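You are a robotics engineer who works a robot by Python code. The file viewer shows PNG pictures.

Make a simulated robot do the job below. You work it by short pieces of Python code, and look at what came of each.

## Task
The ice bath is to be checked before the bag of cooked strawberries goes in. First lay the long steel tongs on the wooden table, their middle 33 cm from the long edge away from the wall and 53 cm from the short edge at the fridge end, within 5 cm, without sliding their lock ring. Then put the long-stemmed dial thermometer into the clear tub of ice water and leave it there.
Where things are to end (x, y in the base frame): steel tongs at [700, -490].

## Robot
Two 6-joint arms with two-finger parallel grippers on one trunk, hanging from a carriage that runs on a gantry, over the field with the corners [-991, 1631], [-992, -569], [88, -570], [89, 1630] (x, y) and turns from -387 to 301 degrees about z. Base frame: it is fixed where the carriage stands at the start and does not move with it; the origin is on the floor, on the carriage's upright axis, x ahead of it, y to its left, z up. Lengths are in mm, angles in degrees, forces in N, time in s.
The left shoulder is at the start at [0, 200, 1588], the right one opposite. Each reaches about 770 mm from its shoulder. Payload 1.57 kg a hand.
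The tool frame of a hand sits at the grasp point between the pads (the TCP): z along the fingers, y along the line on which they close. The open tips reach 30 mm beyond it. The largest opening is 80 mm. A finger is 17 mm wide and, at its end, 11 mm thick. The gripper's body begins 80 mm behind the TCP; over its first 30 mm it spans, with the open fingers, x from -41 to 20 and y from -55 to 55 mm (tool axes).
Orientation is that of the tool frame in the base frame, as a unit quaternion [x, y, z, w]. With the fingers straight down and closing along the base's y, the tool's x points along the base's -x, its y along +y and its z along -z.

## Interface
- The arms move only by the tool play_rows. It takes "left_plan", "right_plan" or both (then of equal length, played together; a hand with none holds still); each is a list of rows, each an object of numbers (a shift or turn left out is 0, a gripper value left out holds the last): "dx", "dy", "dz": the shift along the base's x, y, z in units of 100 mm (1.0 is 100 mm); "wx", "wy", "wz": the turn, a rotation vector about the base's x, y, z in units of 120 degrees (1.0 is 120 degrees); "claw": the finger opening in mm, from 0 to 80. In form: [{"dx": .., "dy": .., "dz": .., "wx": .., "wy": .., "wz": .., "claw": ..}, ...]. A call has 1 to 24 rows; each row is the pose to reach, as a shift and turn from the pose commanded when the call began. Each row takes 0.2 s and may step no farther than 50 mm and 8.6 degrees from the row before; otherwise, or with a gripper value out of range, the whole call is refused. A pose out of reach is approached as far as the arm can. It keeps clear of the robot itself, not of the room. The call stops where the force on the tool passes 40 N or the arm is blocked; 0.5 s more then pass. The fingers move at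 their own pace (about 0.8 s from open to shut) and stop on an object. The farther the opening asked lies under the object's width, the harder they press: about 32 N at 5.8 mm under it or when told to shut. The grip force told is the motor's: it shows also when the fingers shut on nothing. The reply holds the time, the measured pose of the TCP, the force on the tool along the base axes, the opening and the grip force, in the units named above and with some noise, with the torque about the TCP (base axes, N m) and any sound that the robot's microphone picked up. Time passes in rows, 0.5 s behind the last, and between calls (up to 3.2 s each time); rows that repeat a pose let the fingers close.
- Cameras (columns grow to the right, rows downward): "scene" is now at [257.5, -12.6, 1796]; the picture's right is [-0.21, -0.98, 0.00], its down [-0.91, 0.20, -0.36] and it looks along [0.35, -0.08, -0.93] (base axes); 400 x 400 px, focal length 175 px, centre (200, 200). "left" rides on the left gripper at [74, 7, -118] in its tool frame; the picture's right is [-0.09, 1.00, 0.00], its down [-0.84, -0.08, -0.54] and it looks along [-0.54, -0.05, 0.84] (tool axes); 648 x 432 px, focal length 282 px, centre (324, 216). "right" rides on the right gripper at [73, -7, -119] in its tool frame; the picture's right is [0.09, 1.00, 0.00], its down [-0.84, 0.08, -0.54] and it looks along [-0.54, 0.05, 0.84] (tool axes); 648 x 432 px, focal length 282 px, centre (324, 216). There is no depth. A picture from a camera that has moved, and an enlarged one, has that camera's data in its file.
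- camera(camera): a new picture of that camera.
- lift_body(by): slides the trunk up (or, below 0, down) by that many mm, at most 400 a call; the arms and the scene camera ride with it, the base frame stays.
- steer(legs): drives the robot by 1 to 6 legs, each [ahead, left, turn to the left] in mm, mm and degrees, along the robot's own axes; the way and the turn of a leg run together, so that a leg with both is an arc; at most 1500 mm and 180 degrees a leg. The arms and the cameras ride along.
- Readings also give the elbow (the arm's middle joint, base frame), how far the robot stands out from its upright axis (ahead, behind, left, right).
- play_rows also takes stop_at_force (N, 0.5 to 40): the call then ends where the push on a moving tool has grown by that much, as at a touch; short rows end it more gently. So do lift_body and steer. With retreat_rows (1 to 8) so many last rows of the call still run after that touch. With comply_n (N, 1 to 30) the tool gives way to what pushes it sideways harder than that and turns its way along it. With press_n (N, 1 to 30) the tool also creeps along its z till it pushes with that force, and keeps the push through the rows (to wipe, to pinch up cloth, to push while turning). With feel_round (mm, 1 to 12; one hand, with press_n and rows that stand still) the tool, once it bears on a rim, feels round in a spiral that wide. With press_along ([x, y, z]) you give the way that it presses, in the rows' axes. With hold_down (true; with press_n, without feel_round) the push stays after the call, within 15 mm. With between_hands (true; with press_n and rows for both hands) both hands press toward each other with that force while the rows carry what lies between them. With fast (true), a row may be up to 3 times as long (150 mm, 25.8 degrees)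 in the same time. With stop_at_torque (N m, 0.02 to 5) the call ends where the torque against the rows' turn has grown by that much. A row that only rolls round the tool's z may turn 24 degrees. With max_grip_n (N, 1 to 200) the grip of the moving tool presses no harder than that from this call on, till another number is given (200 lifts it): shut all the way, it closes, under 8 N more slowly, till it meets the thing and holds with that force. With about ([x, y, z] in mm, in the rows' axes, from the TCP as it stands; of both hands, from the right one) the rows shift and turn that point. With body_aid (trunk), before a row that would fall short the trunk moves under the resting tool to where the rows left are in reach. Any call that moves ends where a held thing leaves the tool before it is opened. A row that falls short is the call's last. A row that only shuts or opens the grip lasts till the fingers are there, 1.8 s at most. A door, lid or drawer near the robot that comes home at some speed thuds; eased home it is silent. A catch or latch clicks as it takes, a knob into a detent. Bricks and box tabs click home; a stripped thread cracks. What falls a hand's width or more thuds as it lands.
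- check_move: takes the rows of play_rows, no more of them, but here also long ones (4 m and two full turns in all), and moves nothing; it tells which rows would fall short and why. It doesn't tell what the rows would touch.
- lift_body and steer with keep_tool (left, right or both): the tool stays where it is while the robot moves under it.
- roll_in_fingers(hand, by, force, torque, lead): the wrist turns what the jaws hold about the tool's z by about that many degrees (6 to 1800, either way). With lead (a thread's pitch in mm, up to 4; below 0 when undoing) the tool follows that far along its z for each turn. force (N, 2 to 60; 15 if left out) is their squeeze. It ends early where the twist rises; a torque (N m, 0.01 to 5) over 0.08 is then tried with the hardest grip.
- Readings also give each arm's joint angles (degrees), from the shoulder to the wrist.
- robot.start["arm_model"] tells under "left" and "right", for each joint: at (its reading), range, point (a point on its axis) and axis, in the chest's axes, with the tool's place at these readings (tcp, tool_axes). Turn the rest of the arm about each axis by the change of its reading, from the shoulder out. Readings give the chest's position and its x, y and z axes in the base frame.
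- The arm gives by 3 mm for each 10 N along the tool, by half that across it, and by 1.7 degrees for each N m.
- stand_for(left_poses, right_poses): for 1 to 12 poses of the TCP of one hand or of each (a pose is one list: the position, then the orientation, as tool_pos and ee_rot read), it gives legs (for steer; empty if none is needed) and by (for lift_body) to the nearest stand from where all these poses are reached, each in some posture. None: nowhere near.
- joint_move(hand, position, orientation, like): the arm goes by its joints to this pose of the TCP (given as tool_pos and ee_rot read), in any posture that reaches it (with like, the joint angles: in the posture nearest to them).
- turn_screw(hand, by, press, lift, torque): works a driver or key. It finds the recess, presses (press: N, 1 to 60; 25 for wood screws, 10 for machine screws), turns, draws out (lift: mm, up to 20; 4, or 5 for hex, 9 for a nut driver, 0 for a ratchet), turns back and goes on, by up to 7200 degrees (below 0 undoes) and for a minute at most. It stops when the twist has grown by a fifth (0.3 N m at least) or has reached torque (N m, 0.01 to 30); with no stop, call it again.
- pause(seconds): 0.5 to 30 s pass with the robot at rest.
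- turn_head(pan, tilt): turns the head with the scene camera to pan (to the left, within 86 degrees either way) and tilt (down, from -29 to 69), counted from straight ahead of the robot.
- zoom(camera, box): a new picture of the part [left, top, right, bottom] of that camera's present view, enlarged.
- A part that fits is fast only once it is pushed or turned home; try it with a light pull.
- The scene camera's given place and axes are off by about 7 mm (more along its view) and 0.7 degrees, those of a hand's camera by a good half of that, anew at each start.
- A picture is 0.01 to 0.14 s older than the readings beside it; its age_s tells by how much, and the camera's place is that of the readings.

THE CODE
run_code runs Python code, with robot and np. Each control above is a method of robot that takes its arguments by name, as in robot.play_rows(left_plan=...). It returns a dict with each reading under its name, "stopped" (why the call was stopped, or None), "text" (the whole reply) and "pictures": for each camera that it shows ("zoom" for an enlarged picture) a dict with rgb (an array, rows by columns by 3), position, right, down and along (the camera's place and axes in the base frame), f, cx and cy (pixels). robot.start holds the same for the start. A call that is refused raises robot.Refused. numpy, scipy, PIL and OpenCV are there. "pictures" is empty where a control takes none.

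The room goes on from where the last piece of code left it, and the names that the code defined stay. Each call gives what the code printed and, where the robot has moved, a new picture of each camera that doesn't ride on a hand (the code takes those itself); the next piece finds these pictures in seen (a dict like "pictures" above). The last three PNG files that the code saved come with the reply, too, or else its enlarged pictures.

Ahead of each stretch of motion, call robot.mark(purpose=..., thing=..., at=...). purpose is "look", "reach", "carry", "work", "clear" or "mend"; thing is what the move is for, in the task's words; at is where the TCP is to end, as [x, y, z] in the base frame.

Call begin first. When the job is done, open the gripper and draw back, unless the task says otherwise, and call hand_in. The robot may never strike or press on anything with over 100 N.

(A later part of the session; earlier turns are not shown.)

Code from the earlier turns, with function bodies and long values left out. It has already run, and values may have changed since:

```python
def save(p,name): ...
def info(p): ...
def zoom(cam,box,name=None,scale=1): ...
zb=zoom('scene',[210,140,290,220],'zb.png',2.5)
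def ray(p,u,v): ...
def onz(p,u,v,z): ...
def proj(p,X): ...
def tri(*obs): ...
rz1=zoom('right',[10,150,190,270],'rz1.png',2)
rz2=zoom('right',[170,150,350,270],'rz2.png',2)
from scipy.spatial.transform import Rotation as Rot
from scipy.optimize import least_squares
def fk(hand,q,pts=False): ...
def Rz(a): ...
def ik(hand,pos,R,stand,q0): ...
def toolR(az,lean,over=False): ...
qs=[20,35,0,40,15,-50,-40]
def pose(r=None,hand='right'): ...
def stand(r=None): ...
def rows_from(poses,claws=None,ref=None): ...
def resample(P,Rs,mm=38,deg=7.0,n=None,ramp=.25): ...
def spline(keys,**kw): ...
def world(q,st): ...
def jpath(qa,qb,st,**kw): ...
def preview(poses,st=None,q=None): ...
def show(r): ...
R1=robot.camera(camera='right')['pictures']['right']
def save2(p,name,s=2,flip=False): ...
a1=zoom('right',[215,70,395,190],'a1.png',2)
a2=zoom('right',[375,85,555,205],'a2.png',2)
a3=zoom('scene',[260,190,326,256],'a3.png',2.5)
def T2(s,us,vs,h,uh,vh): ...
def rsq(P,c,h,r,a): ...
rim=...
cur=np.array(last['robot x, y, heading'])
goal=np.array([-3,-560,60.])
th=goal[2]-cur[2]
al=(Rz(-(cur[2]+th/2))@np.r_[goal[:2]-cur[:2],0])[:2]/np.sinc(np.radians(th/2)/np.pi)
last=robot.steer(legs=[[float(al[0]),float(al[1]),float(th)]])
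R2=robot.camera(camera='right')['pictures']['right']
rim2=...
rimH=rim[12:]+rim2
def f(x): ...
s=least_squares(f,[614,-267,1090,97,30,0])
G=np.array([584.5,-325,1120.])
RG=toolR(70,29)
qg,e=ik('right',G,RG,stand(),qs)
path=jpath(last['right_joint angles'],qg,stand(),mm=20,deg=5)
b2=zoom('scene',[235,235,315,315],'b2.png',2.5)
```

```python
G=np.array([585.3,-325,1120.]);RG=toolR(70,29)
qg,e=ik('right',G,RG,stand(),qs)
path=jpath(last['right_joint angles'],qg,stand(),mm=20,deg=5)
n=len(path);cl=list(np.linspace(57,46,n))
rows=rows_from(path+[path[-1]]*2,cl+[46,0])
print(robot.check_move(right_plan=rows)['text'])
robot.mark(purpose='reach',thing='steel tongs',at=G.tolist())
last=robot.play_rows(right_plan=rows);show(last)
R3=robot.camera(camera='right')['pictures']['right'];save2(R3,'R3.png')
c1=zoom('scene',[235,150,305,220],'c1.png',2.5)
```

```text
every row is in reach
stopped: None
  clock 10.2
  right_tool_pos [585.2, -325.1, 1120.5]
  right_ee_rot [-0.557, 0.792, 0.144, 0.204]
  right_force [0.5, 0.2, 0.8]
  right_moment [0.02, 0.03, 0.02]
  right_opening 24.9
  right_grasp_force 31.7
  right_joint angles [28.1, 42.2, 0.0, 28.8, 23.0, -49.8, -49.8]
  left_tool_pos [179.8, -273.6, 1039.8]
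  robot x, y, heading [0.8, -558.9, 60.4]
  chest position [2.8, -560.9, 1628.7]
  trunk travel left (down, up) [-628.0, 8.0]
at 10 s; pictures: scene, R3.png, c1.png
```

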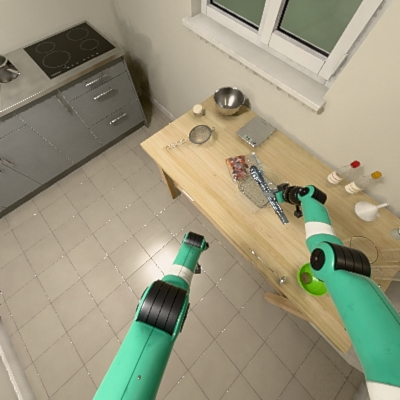

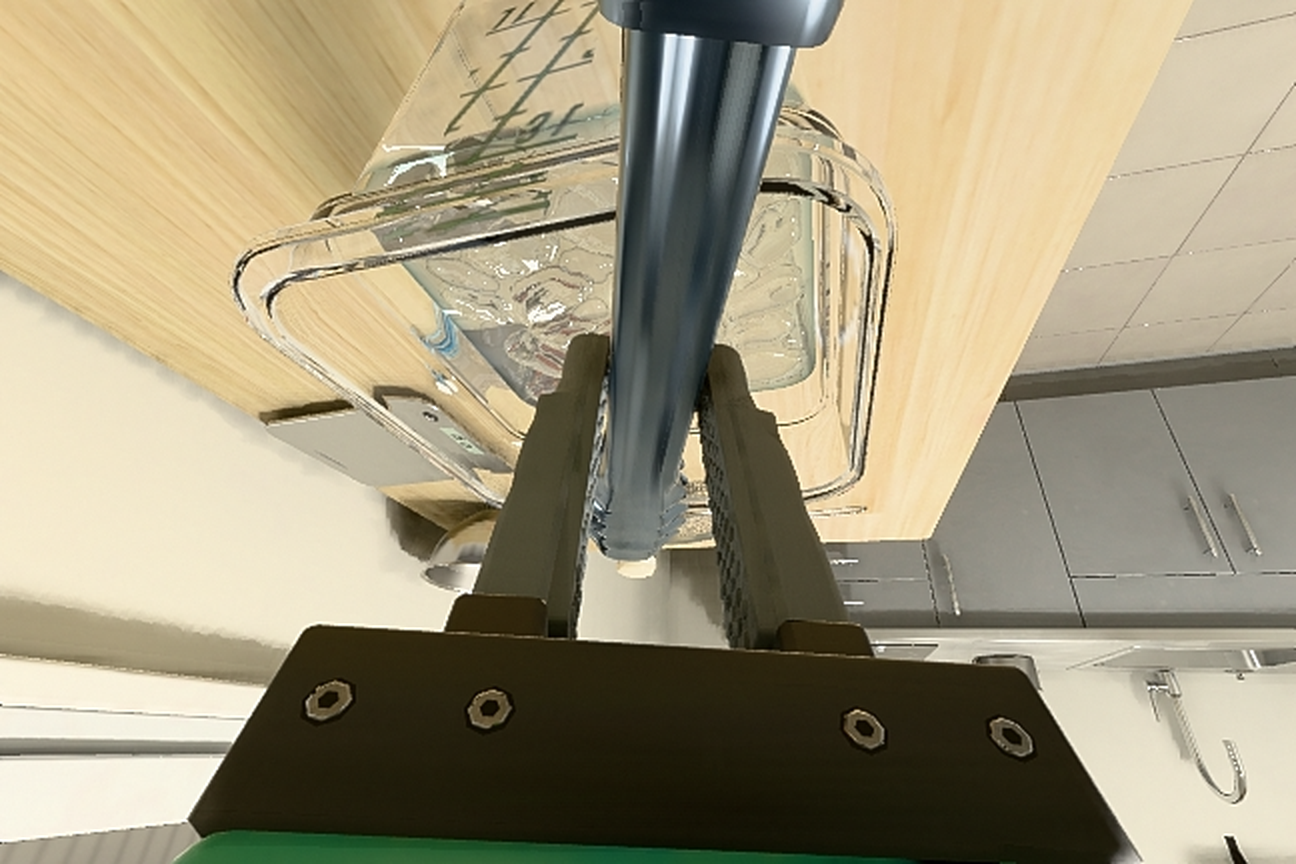

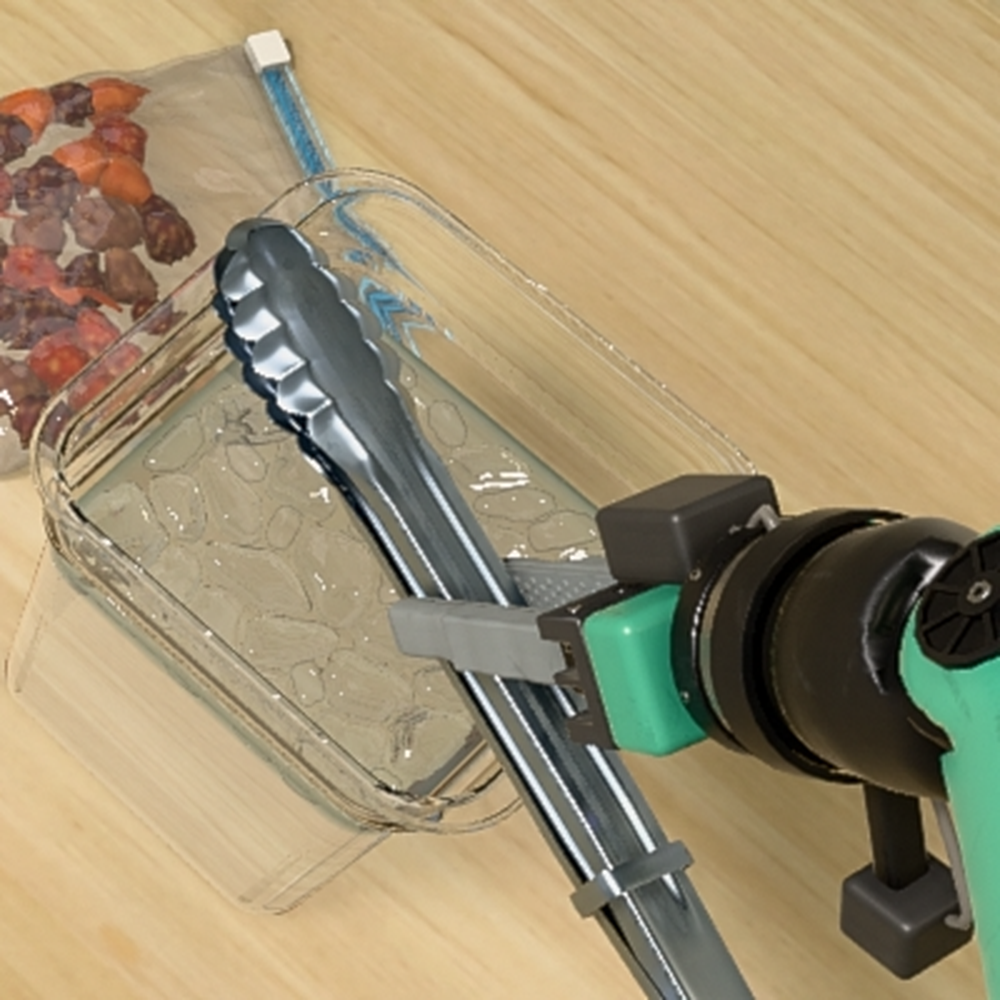

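```python
p0,Rn=pose()
keys=[(p0,Rn),([590,-322,1140],toolR(70,30)),([618,-345,1151],toolR(64,31)),([665,-415,1151],toolR(49,30)),([692,-496,1140],toolR(35,29))]
path=spline(keys,mm=30,deg=5.5,ramp=.3);preview(path)
rows=rows_from(path);print(robot.check_move(right_plan=rows)['text'])
print(ik('right',[692,-496,1122],toolR(35,29),stand(),qs))
```

```text
[ 585.5 -324.  1124.2] lean 29 cam [ 550.9 -440.8 1192.7] [ 28.   41.7   0.   30.4  22.8 -50.8 -49.4] 0.0
[ 587.8 -322.2 1135.3] lean 30 cam [ 552.8 -439.6 1202.6] [ 28.1  40.    0.   36.5  22.  -54.5 -47.5] 0.0
[ 599.3 -327.5 1146.4] lean 30 cam [ 558.8 -444.1 1212.1] [ 29.2  40.3   0.   38.   21.8 -55.  -45.6] 2.5
[ 618.1 -345.1 1151. ] lean 31 cam [ 570.  -459.5 1215.4] [ 31.7  40.3   0.   38.8  21.6 -55.  -44.3] 2.1
[ 635.7 -366.2 1151. ] lean 31 cam [ 578.2 -475.7 1216.1] [ 34.   40.2   0.   39.6  19.9 -55.  -40.9] 0.3
[ 651.2 -389.  1151. ] lean 30 cam [ 584.9 -493.  1216.8] [ 36.4  40.1   0.   40.   18.4 -54.8 -37.8] 0.0
[ 664.2 -413.3 1151. ] lean 30 cam [ 589.6 -511.  1217.5] [ 38.8  39.6   0.   41.1  16.7 -54.9 -34.6] 0.0
[ 675.1 -438.7 1149.6] lean 30 cam [ 593.1 -529.8 1216.8] [ 41.2  39.1   0.   42.   15.4 -54.9 -31.8] 0.0
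[ 683.7 -463.2 1146.1] lean 29 cam [ 595.4 -547.7 1214. ] [ 43.6  38.8   0.   41.9  14.3 -54.3 -29.6] 0.0
[ 688.8 -481.3 1142.8] lean 29 cam [ 596.4 -560.9 1211.1] [ 45.3  38.5   0.   41.7  13.5 -53.7 -28.1] 0.0
[ 691.3 -492.3 1140.7] lean 29 cam [ 596.5 -568.8 1209.3] [ 46.3  38.2   0.   41.7  13.  -53.4 -27.2] 0.0
[ 692. -496. 1140.] lean 29 cam [ 596.5 -571.4 1208.7] [ 46.6  38.1   0.   41.7  12.9 -53.3 -26.8] 0.0
right hand would fall short: row 3 (row 3: joint 5 at its end (1 is at the shoulder); short by 7.0 mm and 1.0 degrees; another posture of the arm reaches the last pose; with body_aid the robot looks for a place from which the rows are in reach)
(array([ 46.6,  41.7,   0. ,  29.9,  14.5, -45.3, -29.4]), 0.0)
at 10 s; pictures: scene
```

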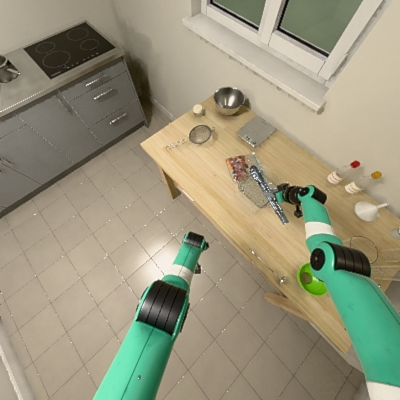

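```python
keys=[(p0,Rn),([592,-320,1139],toolR(70,30.5)),([624,-341,1149],toolR(64,32)),([671,-412,1149],toolR(49,31)),([692,-496,1138],toolR(35,29))]
path=spline(keys,mm=30,deg=5.5,ramp=.3)
rows=rows_from(path);t=robot.check_move(right_plan=rows)['text'];print(t)
if t.startswith('every row'):
    robot.mark(purpose='carry',thing='steel tongs',at=[692,-496,934])
    last=robot.play_rows(right_plan=rows);show(last)
    R4=robot.camera(camera='right')['pictures']['right'];save2(R4,'R4.png')
    c2=zoom('scene',[230,130,370,270],'c2.png',2.5)
```

```text
every row is in reach
stopped: None
  clock 13.1
  right_tool_pos [693.3, -494.5, 1138.6]
  right_ee_rot [-0.289, 0.924, 0.077, 0.239]
  right_force [0.2, 0.6, -0.9]
  right_moment [-0.01, 0.0, 0.03]
  right_opening 24.9
  right_grasp_force 31.7
  right_joint angles [46.8, 38.4, 0.0, 40.8, 13.2, -52.6, -27.2]
  left_tool_pos [179.5, -273.7, 1039.7]
  robot x, y, heading [0.8, -558.9, 60.4]
  chest position [2.7, -560.9, 1628.7]
  trunk travel left (down, up) [-628.0, 8.0]
at 13 s; pictures: scene, R4.png, c2.png
```

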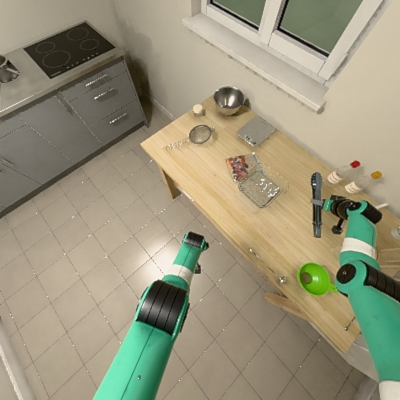

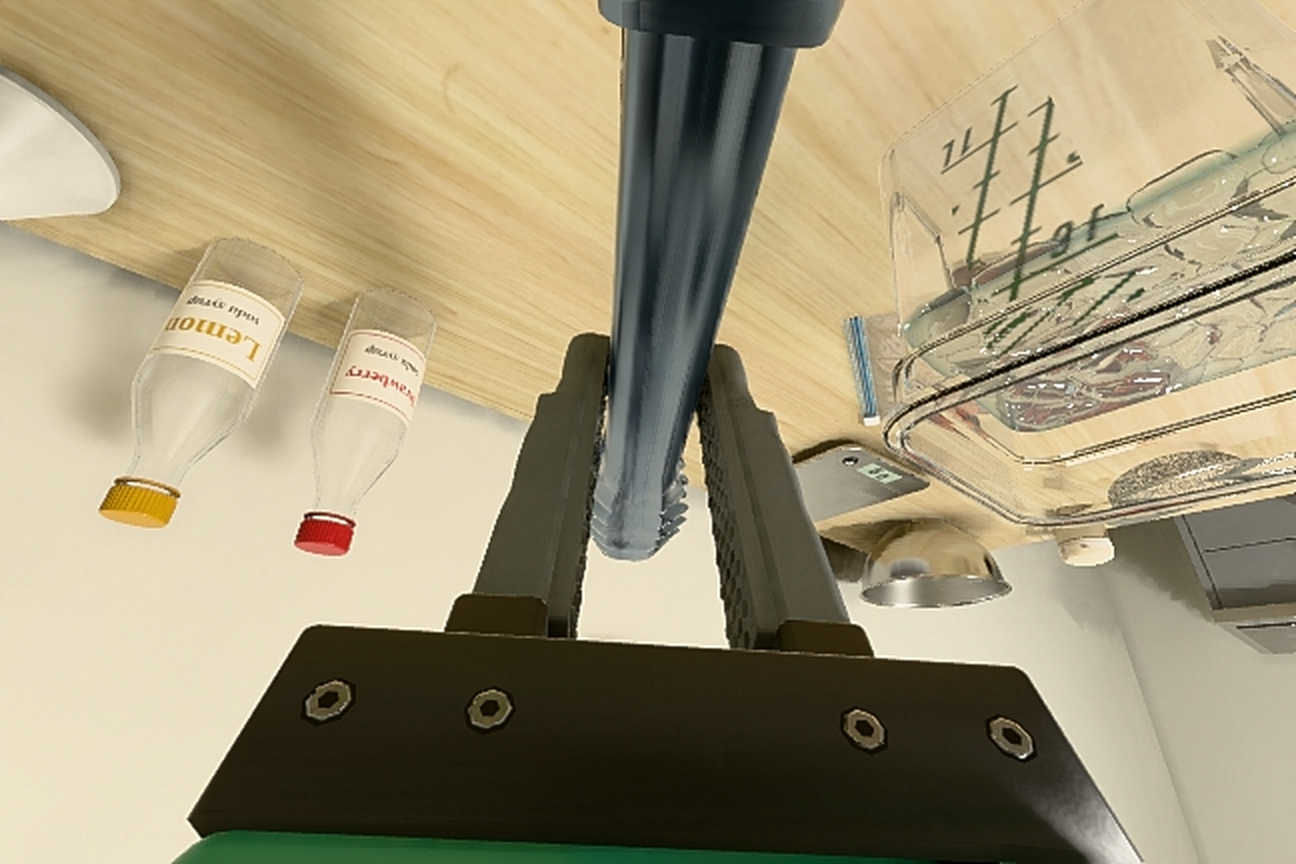

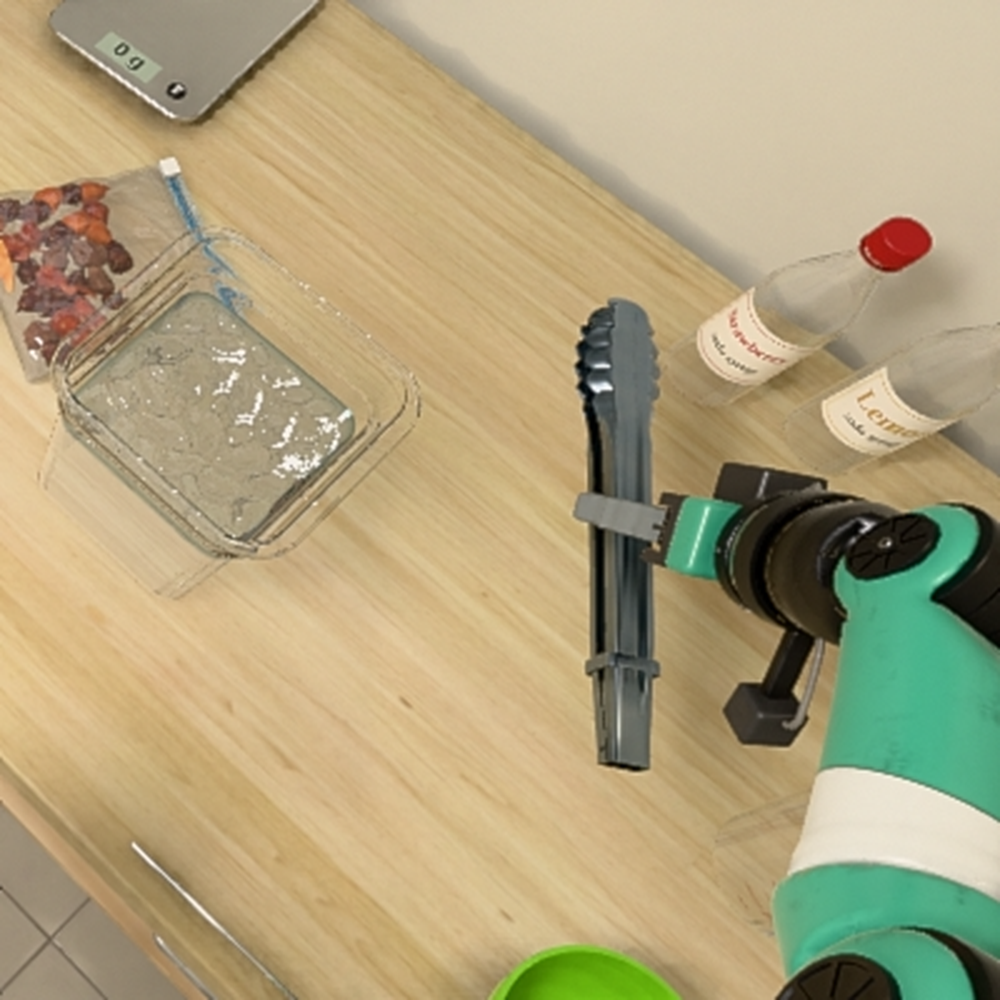

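```python
print('wood mark',tri((R4,447/2,76/2),(R1,451/2,135/2),(zb,703/2.5,158/2.5)))
last=robot.lift_body(by=-193);show(last)
p0,Rn=pose()
path=[(p0+[0,0,-d],Rn) for d in (4,7,9,11,13,15,17)]
last=robot.play_rows(right_plan=rows_from(path),stop_at_force=3);show(last)
R5=robot.camera(camera='right')['pictures']['right'];save2(R5,'R5.png')
c3=zoom('scene',[275,160,365,250],'c3.png',2.5)
```

```text
wood mark (array([ 812.2, -550.8,  901.8]), [3.4, 1.9, 1.8])
stopped: None
  clock 15.9
  right_tool_pos [692.7, -496.4, 946.2]
  right_ee_rot [-0.289, 0.924, 0.077, 0.239]
  right_force [-0.3, -0.2, -1.7]
  right_moment [0.0, 0.0, 0.01]
  right_opening 24.9
  right_grasp_force 32.0
  right_joint angles [46.8, 38.2, 0.0, 41.4, 13.1, -53.0, -27.1]
  left_tool_pos [180.5, -273.2, 845.9]
  robot x, y, heading [0.8, -558.9, 60.4]
  chest position [3.7, -560.0, 1435.4]
  trunk travel left (down, up) [-435.0, 201.0]
stopped: stopped in row 7 (right hand): the force on the tool changed by as much as was asked; the commanded pose now lies on the row's line, as far along as the tool got
  clock 17.7
  right_tool_pos [693.4, -497.3, 936.1]
  right_ee_rot [-0.291, 0.923, 0.076, 0.239]
  right_force [0.6, 0.3, 1.0]
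  right_moment [0.01, -0.01, -0.01]
  right_opening 24.9
  right_grasp_force 32.0
  right_joint angles [46.9, 40.2, 0.0, 34.6, 14.1, -48.4, -28.6]
  left_tool_pos [180.5, -273.0, 845.5]
  robot x, y, heading [0.8, -558.9, 60.4]
  chest position [3.8, -559.9, 1435.3]
  trunk travel left (down, up) [-435.0, 201.0]
at 18 s; pictures: scene, R5.png, c3.png
```

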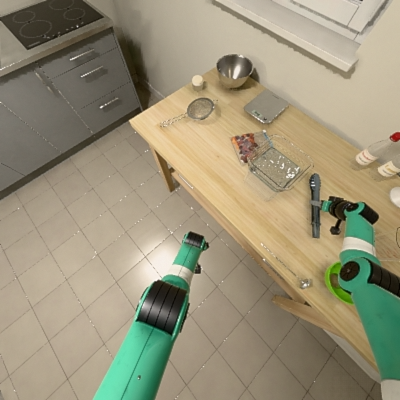

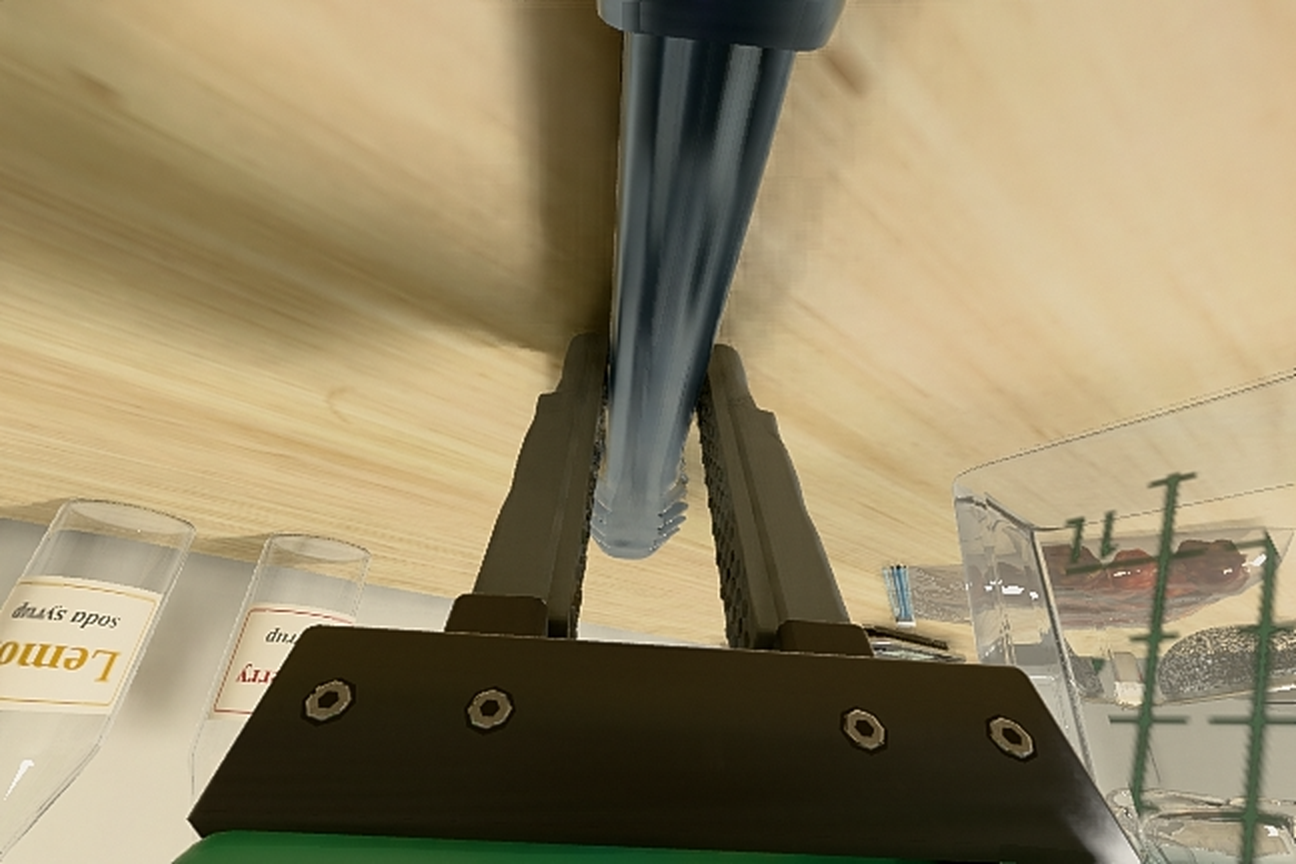

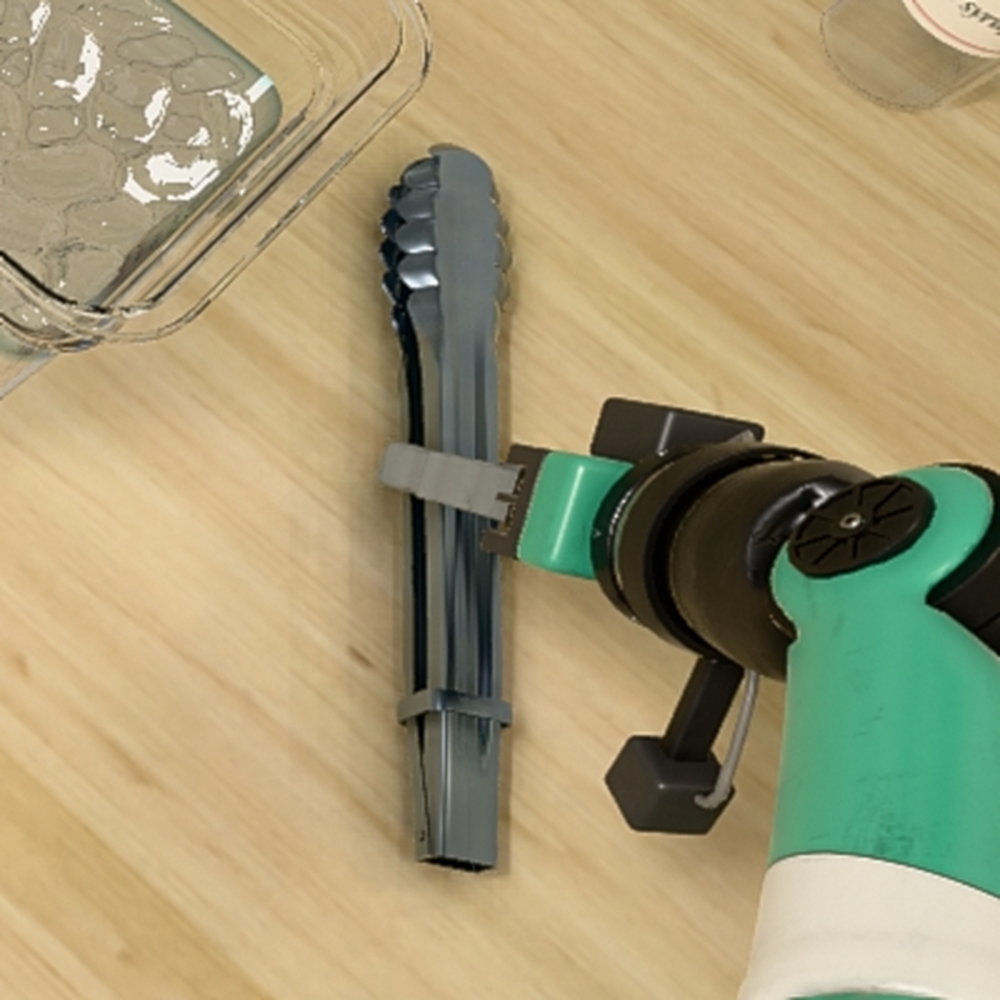

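```python
d1=zoom('scene',[255,235,321,301],'d1.png',2.5)
d2=zoom('scene',[243,128,318,203],'d2.png',2.5)
print('tip',tri((b2,167/2.5,162/2.5),(rz2,998/2,444/2),(a3,173/2.5,510/2.5)))
print('hub',tri((b2,562/2.5,541/2.5),(rz1,450/2,399/2)))
# dial back circle fit: centre C, axis toward tip, radius r, resting on z=900
pts=[(226,400),(240,300),(290,228),(360,203),(440,228),(495,290),(521,380),(505,490),(450,562),(380,588),(300,565),(245,500)]
tipP=np.array([392.6,-439,901.5])
def f(x):
    C=x[:3];r=x[3];n=(tipP-C)/np.linalg.norm(tipP-C);out=[]
    for u,v in pts:
        o,d=ray(rz1,u/2,v/2);X=o+d*((C-o)@n)/(d@n);out.append(np.linalg.norm(X-C)-r)
    out.append(3*(C[2]-r*np.sqrt(1-n[2]**2)-900))
    return out
s=least_squares(f,[392,-636,923,23]);print(s.x,s.fun,np.linalg.norm(s.x[:3]-tipP))
C=s.x[:3];n=(tipP-C)/np.linalg.norm(tipP-C);up=np.cross([1,0,0],n)
for t in (0,12,14,16):print(t,proj(rz1,C-n*t+up*s.x[3])*2)
```

```text
tip (array([ 392.5, -439.8,  903.3]), [0.6, 1.1, 0.9])
hub (array([ 396.4, -636.6,  914.5]), [0.6, 0.6])
[ 392.6 -636.7  921.4   21.5] [-0.6  0.1  0.5  0.2 -0.3 -0.2 -0.1  0.2  0.1 -0.   0.   0.   0. ] 198.68156086639274
0 [247.6 503.7]
12 [116.6 501.3]
14 [ 94.6 500.9]
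16 [ 72.5 500.5]
at 18 s; pictures: d1.png, d2.png
```

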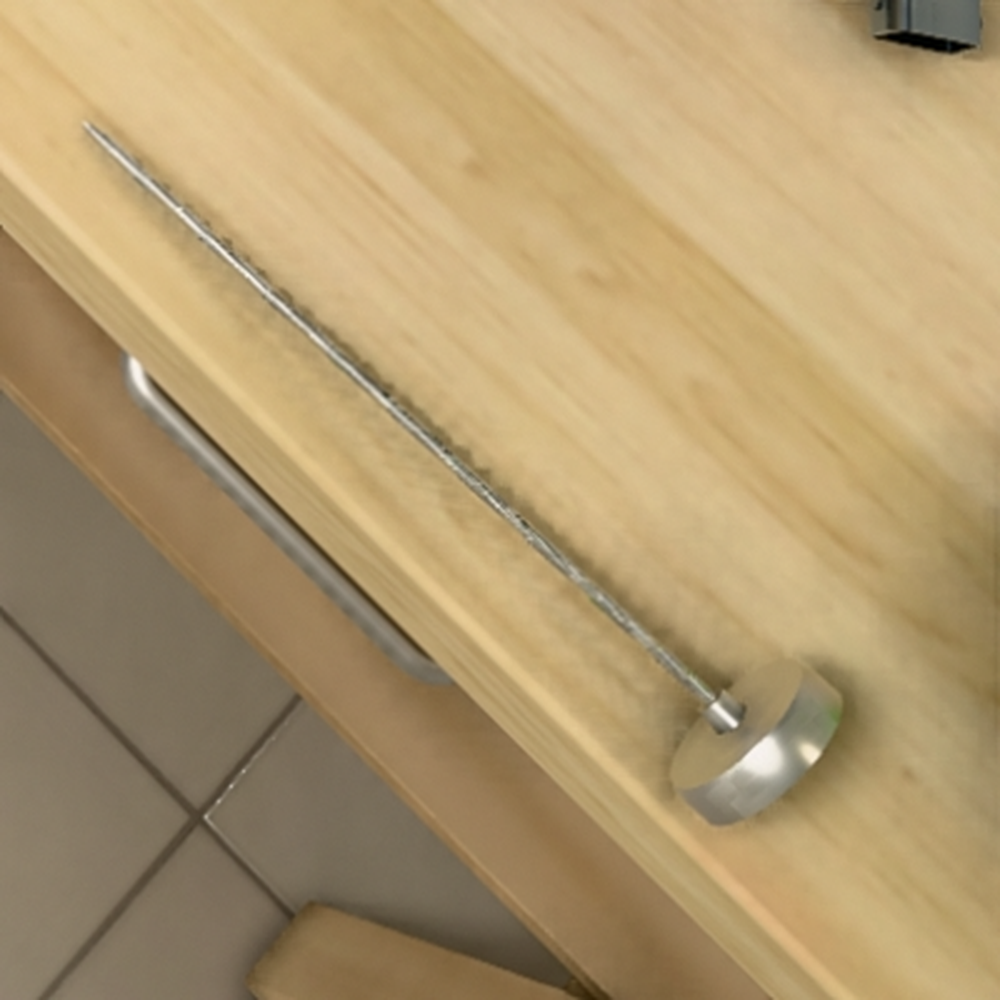

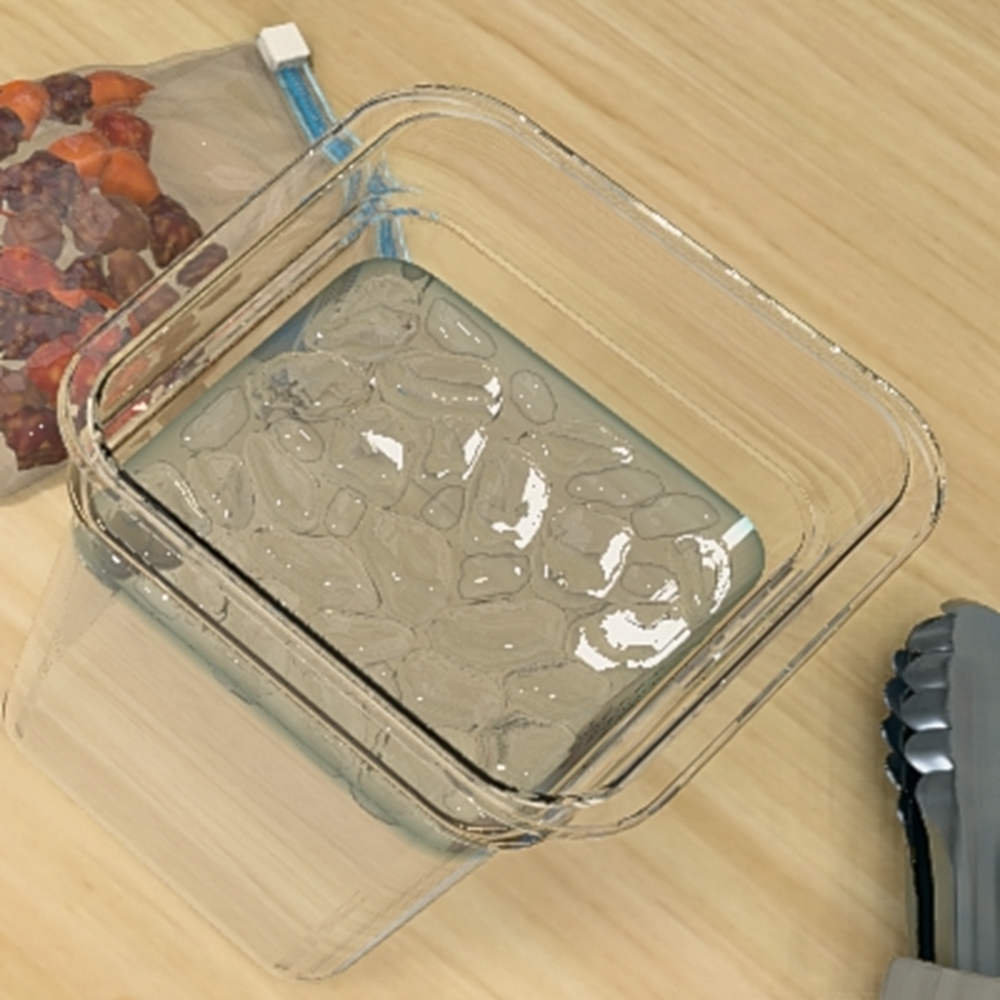

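```python
print('hub',tri((d1,712/2.5,702/2.5),(rz1,450/2,399/2)),'tip',tri((d1,84/2.5,123/2.5),(rz2,998/2,444/2)))
def fitsq(p,pts,z,sc=2.5):
    def f(x): return [rsq(onz(p,u/sc,v/sc,z),x[:2],x[2],x[3],x[4]) for u,v in pts]
    s=least_squares(f,[614,-267,90,30,0]);return s.x,np.abs(s.fun).max()
print('outer',fitsq(d2,[(57,405),(85,335),(200,235),(350,112),(440,85),(530,120),(700,243),(890,388),(945,480),(910,555),(750,715),(660,808),(580,837)],1087))
print('inner',fitsq(d2,[(96,405),(120,355),(440,113),(510,140),(860,400),(908,470),(885,520),(750,655),(630,775),(560,798),(500,780),(300,622),(120,470)],1087))
DC=np.array([392.6,-643.5,922.1]);nS=np.array([0,.995,-.1]);nS/=np.linalg.norm(nS)
def pickR(psi,th=8): return Rot.from_rotvec(-np.radians(psi)*nS).as_matrix()@toolR(90,th)
RP=pickR(6);GP=DC-RP[:,2]*16-nS*1
stT=stand();stT[3]=1633
qp,e=ik('right',GP,RP,stT,[55,0,0,50,10,-50,-90]);print(GP,qp,e)
for h,ps in [(20,8),(40,12),(58,17)]:
    R=pickR(ps);X=DC+[0,0,h]-R[:,2]*16;print(h,X,ik('right',X,R,stT,qp))
tipT=RP.T@(np.array([392.6,-439,901.5])-GP);nT=RP.T@nS;print(tipT,nT*100)
def holdR(n,az):
    # stem along n, tool z toward azimuth az
    n=np.array(n)/np.linalg.norm(n);R0_=Rot.align_vectors([n],[nT])[0].as_matrix()
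    best=min(np.arange(0,360,.25),key=lambda a:-(lambda z:(z[0]*np.cos(np.radians(az))+z[1]*np.sin(np.radians(az)))/np.hypot(z[0],z[1]))((Rot.from_rotvec(np.radians(a)*n).as_matrix()@R0_)[:,2]))
    return Rot.from_rotvec(np.radians(best)*n).as_matrix()@R0_
def ndir(s,az): return np.array([np.sin(np.radians(s))*np.cos(np.radians(az)),np.sin(np.radians(s))*np.sin(np.radians(az)),-np.cos(np.radians(s))])
for az in (15,22,28):
    RF=holdR(ndir(13,45),az);q=[0,0,0,90,-70,-45,-100]
    for zt in (1110,1040,970,903):
        X=np.array([570.5,-314,zt])-RF@tipT;q,e=ik('right',X,RF,stT,q);print(az,zt,X,q,e)
    print('  back',ik('right',X-RF[:,2]*70+[0,0,20],RF,stT,q))
```

```text
hub (array([ 397.6, -638.7,  912.4]), [0.9, 0.9]) tip (array([ 391. , -439.9,  905.7]), [1.2, 1.2])
outer (array([ 613.6, -268.9,  100.2,   44.4,    0.1]), np.float64(2.1863155513875725))
inner (array([ 616.2, -269.6,   87.8,   29. ,   -0.2]), np.float64(2.6413036317369105))
[ 391.  -646.7  938. ] [  65.6   -1.3    0.    53.8   11.6  -47.9 -104. ] 0.0
20 [ 390.4 -645.7  957.8] (array([  65.6,   -6.3,    0. ,   65.3,   11.1,  -52.5, -103.2]), 0.0)
40 [ 389.4 -645.8  977.6] (array([  66.2,  -11.6,    0. ,   75.3,   11.6,  -53.5, -104.3]), 0.0)
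58 [ 388.1 -645.8  995.3] (array([  67.3,  -16.4,    0. ,   82.9,   13.1,  -51.7, -106.9]), 0.0)
[-200.6    0.    65.1] [-97.1   0.   23.8]
15 1110 [ 522.2 -351.  1311.9] [ -2.9   2.1   0.   93.7 -81.5 -48.7 -93.3] 0.0
15 1040 [ 522.2 -351.  1241.9] [ -2.9   4.8   0.   73.1 -97.5 -48.5 -69.3] 0.0
15 970 [ 522.2 -351.  1171.9] [  -2.6   14.9    0.    39.  -115.8  -55.   -40.1] 1.5
15 903 [ 522.2 -351.  1104.9] [  -0.7   21.9    0.    16.9 -124.6  -55.   -24.5] 33.4
  back (array([ -10.4,    4.9,    0. ,   47.3, -110.3,  -55. ,  -41.3]), 25.9)
22 1110 [ 522.8 -352.8 1311.7] [  1.7  -1.7   0.   97.3 -79.5 -37.1 -96.5] 0.0
22 1040 [ 522.8 -352.8 1241.7] [   1.7    1.     0.    76.9 -103.1  -37.5  -67.2] 0.0
22 970 [ 522.8 -352.8 1171.7] [   1.7   10.6    0.    44.2 -126.4  -47.5  -36. ] 0.0
22 903 [ 522.8 -352.8 1104.7] [   3.1   21.1    0.    14.4 -137.7  -54.2  -17.9] 28.9
  back (array([  -7.6,    4.3,    0. ,   42.5, -122.1,  -55. ,  -32.9]), 11.7)
28 1110 [ 523.5 -354.4 1311.6] [   6.6   -4.2    0.    99.4  -76.2  -26.3 -100.8] 0.0
28 1040 [ 523.5 -354.4 1241.6] [   6.6   -1.4    0.    79.2 -111.5  -27.5  -61.6] 0.0
28 970 [ 523.5 -354.4 1171.6] [   6.6    7.7    0.    47.9 -138.8  -40.8  -29. ] 0.0
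28 903 [ 523.5 -354.4 1104.6] [   7.6   19.9    0.    14.4 -150.2  -52.6  -12.4] 26.2
  back (array([  -2.2,    4.4,    0. ,   37.1, -136.9,  -55. ,  -23. ]), 2.8)
at 18 s; pictures: none, as the robot has not moved
```

```python
robot.mark(purpose='clear',thing='steel tongs',at=[693,-497,1134])
last=robot.play_rows(right_plan=[{'claw':58}]);print(last['right_opening'],last['right_tool_pos'],last['right_force'])
last=robot.lift_body(by=198);show(last)
e1=zoom('scene',[255,160,345,250],'e1.png',2.5)
Rpre=pickR(17);Xpre=DC+[0,0,58]-Rpre[:,2]*16
qpre,e=ik('right',Xpre,Rpre,stand(),qp)
path=jpath(last['right_joint angles'],qpre,stand());preview(path)
print(robot.check_move(right_plan=rows_from(path))['text'])
```

```text
58.1 [693.0, -495.4, 935.1] [0.9, 0.1, 0.4]
stopped: None
  clock 21.4
  right_tool_pos [691.9, -496.1, 1133.0]
  right_ee_rot [-0.291, 0.923, 0.076, 0.239]
  right_force [-0.5, -0.3, 0.0]
  right_moment [0.0, 0.03, 0.0]
  right_opening 58.1
  right_grasp_force 0.0
  right_joint angles [46.8, 39.8, 0.0, 35.4, 13.9, -48.8, -28.3]
  left_tool_pos [179.2, -273.1, 1042.9]
  robot x, y, heading [0.8, -558.9, 60.4]
  chest position [2.9, -559.1, 1633.2]
  trunk travel left (down, up) [-633.0, 3.0]
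[ 689.2 -498.4 1129.4] lean 29 cam [ 594.3 -574.3 1198.4] [ 47.1  39.1   0.   36.   13.9 -48.8 -29.3] 0.0
[ 681.4 -507.6 1119.4] lean 28 cam [ 588.5 -585.  1189.5] [ 47.8  37.    0.   37.8  13.9 -48.9 -32.3] 0.0
[ 667.4 -522.7 1103.5] lean 28 cam [ 578.  -602.5 1175.5] [ 49.2  33.4   0.   40.8  13.8 -49.1 -37.3] 0.0
[ 646.3 -542.2 1083.2] lean 27 cam [ 562.2 -625.  1158.2] [ 51.   28.5   0.   44.9  13.8 -49.4 -44.2] 0.0
[ 621.9 -561.3 1064. ] lean 26 cam [ 543.8 -646.8 1142.3] [ 52.9  23.4   0.   49.2  13.7 -49.7 -51.4] 0.0
[ 595.2 -579.1 1046.8] lean 25 cam [ 523.5 -666.8 1128.6] [ 54.8  18.2   0.   53.6  13.6 -49.9 -58.7] 0.0
[ 566.2 -595.3 1031.7] lean 24 cam [ 501.4 -684.8 1117.2] [ 56.7  12.9   0.   58.1  13.6 -50.2 -66.1] 0.0
[ 535.3 -609.6 1018.9] lean 23 cam [ 477.8 -700.4 1108.3] [ 58.7   7.6   0.   62.6  13.5 -50.5 -73.6] 0.0
[ 502.5 -621.9 1008.7] lean 22 cam [ 452.8 -713.4 1102. ] [ 60.7   2.1   0.   67.2  13.4 -50.8 -81.3] 0.0
[ 468.3 -632.  1001.2] lean 21 cam [ 426.8 -723.5 1098.4] [ 62.8  -3.4   0.   71.9  13.3 -51.1 -89.1] 0.0
[ 434.3 -639.5  996.8] lean 20 cam [ 401.  -730.4 1097.6] [ 64.8  -8.9   0.   76.5  13.3 -51.3 -96.8] 0.0
[ 408.7 -643.5  995.3] lean 19 cam [ 381.6 -733.6 1098.7] [  66.3  -12.9    0.    79.9   13.2  -51.6 -102.5] 0.0
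[ 393.2 -645.3  995.2] lean 19 cam [ 369.9 -734.6 1100.1] [  67.2  -15.4    0.    82.    13.2  -51.7 -106. ] 0.0
[ 388.1 -645.8  995.3] lean 19 cam [ 366.  -734.9 1100.7] [  67.5  -16.3    0.    82.7   13.2  -51.7 -107.2] 0.0
every row is in reach
at 21 s; pictures: scene, e1.png
```

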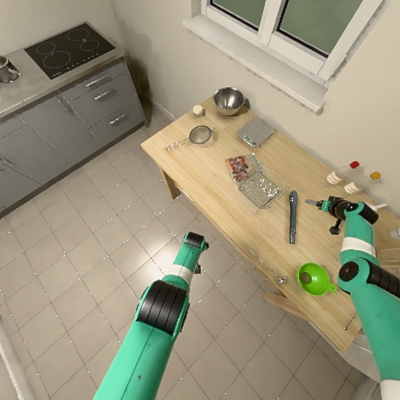

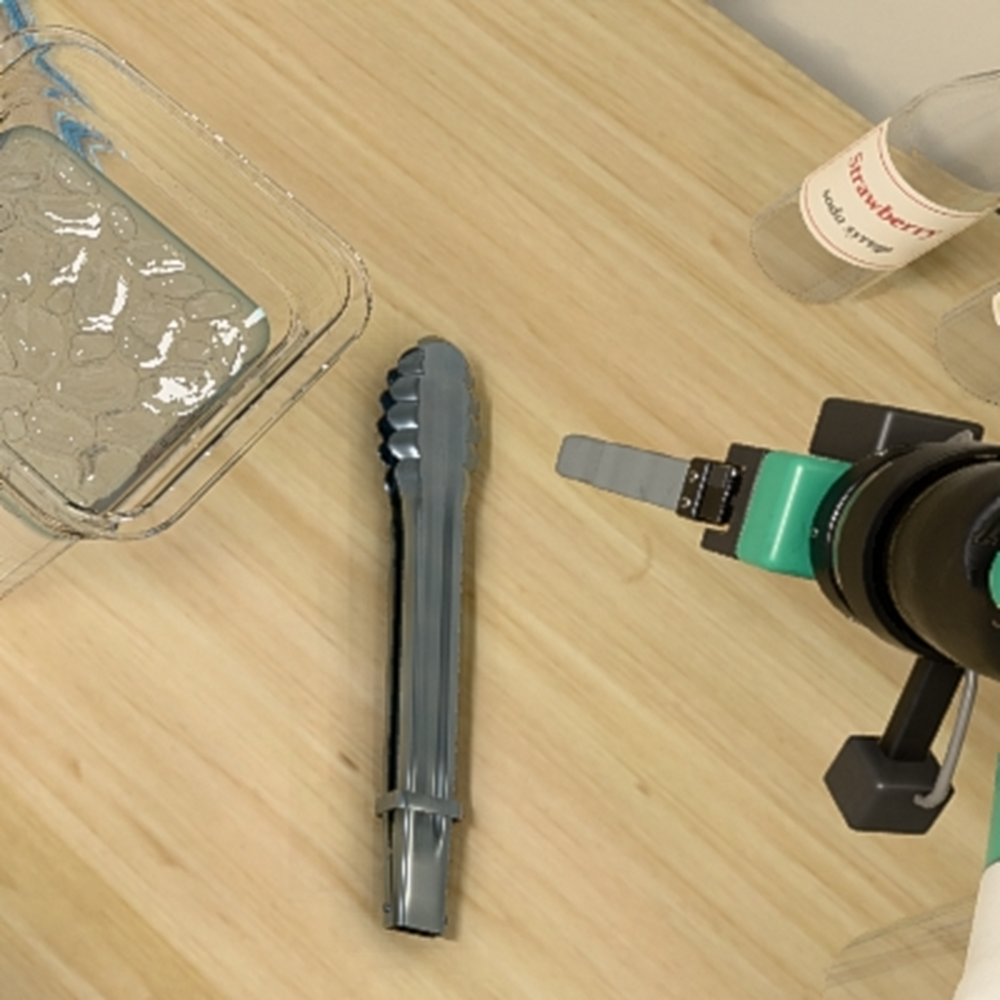

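```python
a=onz(e1,432/2.5,336/2.5,923);b=onz(e1,424/2.5,927/2.5,921);print('tongs middle',(a+b)/2,np.linalg.norm(a-b),'ring from end',np.linalg.norm(onz(e1,428/2.5,803/2.5,927)-b))
qa=np.array(last['right_joint angles']);st=stand();sh=np.array([st[0],st[1],0])+Rz(st[2])@[0,-199.6,0]
pa,pb=world(qa,st)[0],world(qpre,st)[0];W=[]
from scipy.optimize import brentq
nrm=np.array([-(pb-pa)[1],(pb-pa)[0]])
for t in np.linspace(0,1,60):
    q=qa*(1-t)+qpre*t;k=np.sin(np.pi*t**1.5);q[3]+=9*k;q[1]-=4*k
    def g(d):
        qq=q.copy();qq[0]+=d;return (world(qq,st)[0]-pa)[:2]@nrm
    q[0]+=brentq(g,-20,20);W.append(world(q,st))
path=resample([w[0] for w in W],[w[1] for w in W],mm=42);preview(path)
def finger_clear(p,R):
    out=[]
    for s in (1,-1):
        X=p+R@[0,s*40,30];out.append((round(np.hypot(X[0]-491,X[1]+723)-71-9),round(X[2]-978)))
    return out
print([finger_clear(*w)[1] for w in path])
rows=rows_from(path,60);print(robot.check_move(right_plan=rows)['text'])
```

```text
tongs middle [ 699.8 -489.5  922. ] 305.7851455949111 ring from end 57.568289296465395
[ 688.7 -496.7 1129.4] lean 29 cam [ 594.  -573.  1198.3] [ 46.9  39.1   0.   36.1  13.9 -48.8 -29.3] 0.0
[ 679.7 -501.2 1119.8] lean 29 cam [ 587.6 -579.9 1189.5] [ 47.1  36.8   0.   38.1  13.9 -49.  -32.3] 0.0
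[ 664.3 -508.8 1105. ] lean 28 cam [ 576.5 -591.3 1175.9] [ 47.6  32.9   0.   42.   13.8 -49.1 -37.4] 0.0
[ 642.3 -519.7 1087.4] lean 28 cam [ 560.5 -606.8 1160. ] [ 48.3  27.4   0.   47.5  13.8 -49.4 -44.2] 0.0
[ 617.9 -531.9 1071.9] lean 28 cam [ 542.4 -622.9 1146.5] [ 49.1  21.5   0.   53.6  13.7 -49.7 -51.4] 0.0
[ 591.5 -544.9 1059.2] lean 28 cam [ 522.5 -639.  1136.2] [ 50.2  15.4   0.   59.9  13.6 -49.9 -58.8] 0.0
[ 562.9 -559.1 1048.8] lean 28 cam [ 500.7 -655.3 1128.9] [ 51.5   9.3   0.   66.1  13.6 -50.2 -66.4] 0.0
[ 531.5 -574.7 1039.5] lean 27 cam [ 476.7 -671.7 1123.9] [ 53.1   3.2   0.   71.9  13.5 -50.5 -74.3] 0.0
[ 497.6 -591.5 1030.2] lean 26 cam [ 450.8 -688.  1119.9] [ 55.3  -2.7   0.   76.8  13.4 -50.8 -82.6] 0.0
[ 463.7 -608.3 1020.1] lean 24 cam [ 425.2 -703.1 1115.4] [ 58.1  -7.7   0.   80.   13.3 -51.1 -90.6] 0.0
[ 431.2 -624.4 1009.5] lean 22 cam [ 400.5 -716.9 1109.7] [ 61.4 -11.7   0.   81.8  13.3 -51.4 -97.9] 0.0
[ 407.3 -636.3 1001.4] lean 20 cam [ 381.7 -726.9 1104.8] [  64.5  -14.3    0.    82.4   13.2  -51.6 -103.1] 0.0
[ 392.9 -643.4  996.8] lean 19 cam [ 370.  -732.9 1101.7] [  66.7  -15.8    0.    82.7   13.2  -51.7 -106.2] 0.0
[ 388.1 -645.8  995.3] lean 19 cam [ 366.  -734.9 1100.7] [  67.5  -16.3    0.    82.7   13.2  -51.7 -107.2] 0.0
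[(228, 125), (220, 117), (206, 103), (187, 88), (165, 75), (141, 64), (115, 56), (88, 48), (61, 39), (38, 29), (23, 17), (19, 8), (19, 2), (20, 0)]
every row is in reach
at 21 s; pictures: scene
```

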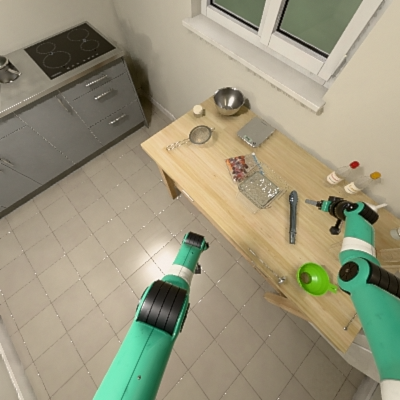

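```python
robot.mark(purpose='reach',thing='dial thermometer',at=GP.tolist())
last=robot.play_rows(right_plan=rows);show(last)
R6=robot.camera(camera='right')['pictures']['right'];save2(R6,'R6.png')
u,v=proj(R6,DC);print(u*2,v*2)
f1=zoom('right',[int(u-105),int(v-60),int(u+105),int(v+80)],'f1.png',2)
```

```text
stopped: None
  clock 24.7
  right_tool_pos [389.6, -646.7, 994.8]
  right_ee_rot [0.713, -0.682, 0.058, -0.154]
  right_force [0.8, -0.1, -0.3]
  right_moment [0.01, 0.01, 0.01]
  right_opening 61.0
  right_grasp_force 0.1
  right_joint angles [67.1, -16.3, 0.0, 82.4, 13.1, -50.8, -106.4]
  left_tool_pos [179.5, -274.2, 1043.6]
  robot x, y, heading [0.8, -558.9, 60.4]
  chest position [2.9, -559.1, 1633.3]
  trunk travel left (down, up) [-633.0, 3.0]
701.7645023379105 298.59190598023986
at 25 s; pictures: scene, R6.png, f1.png
```

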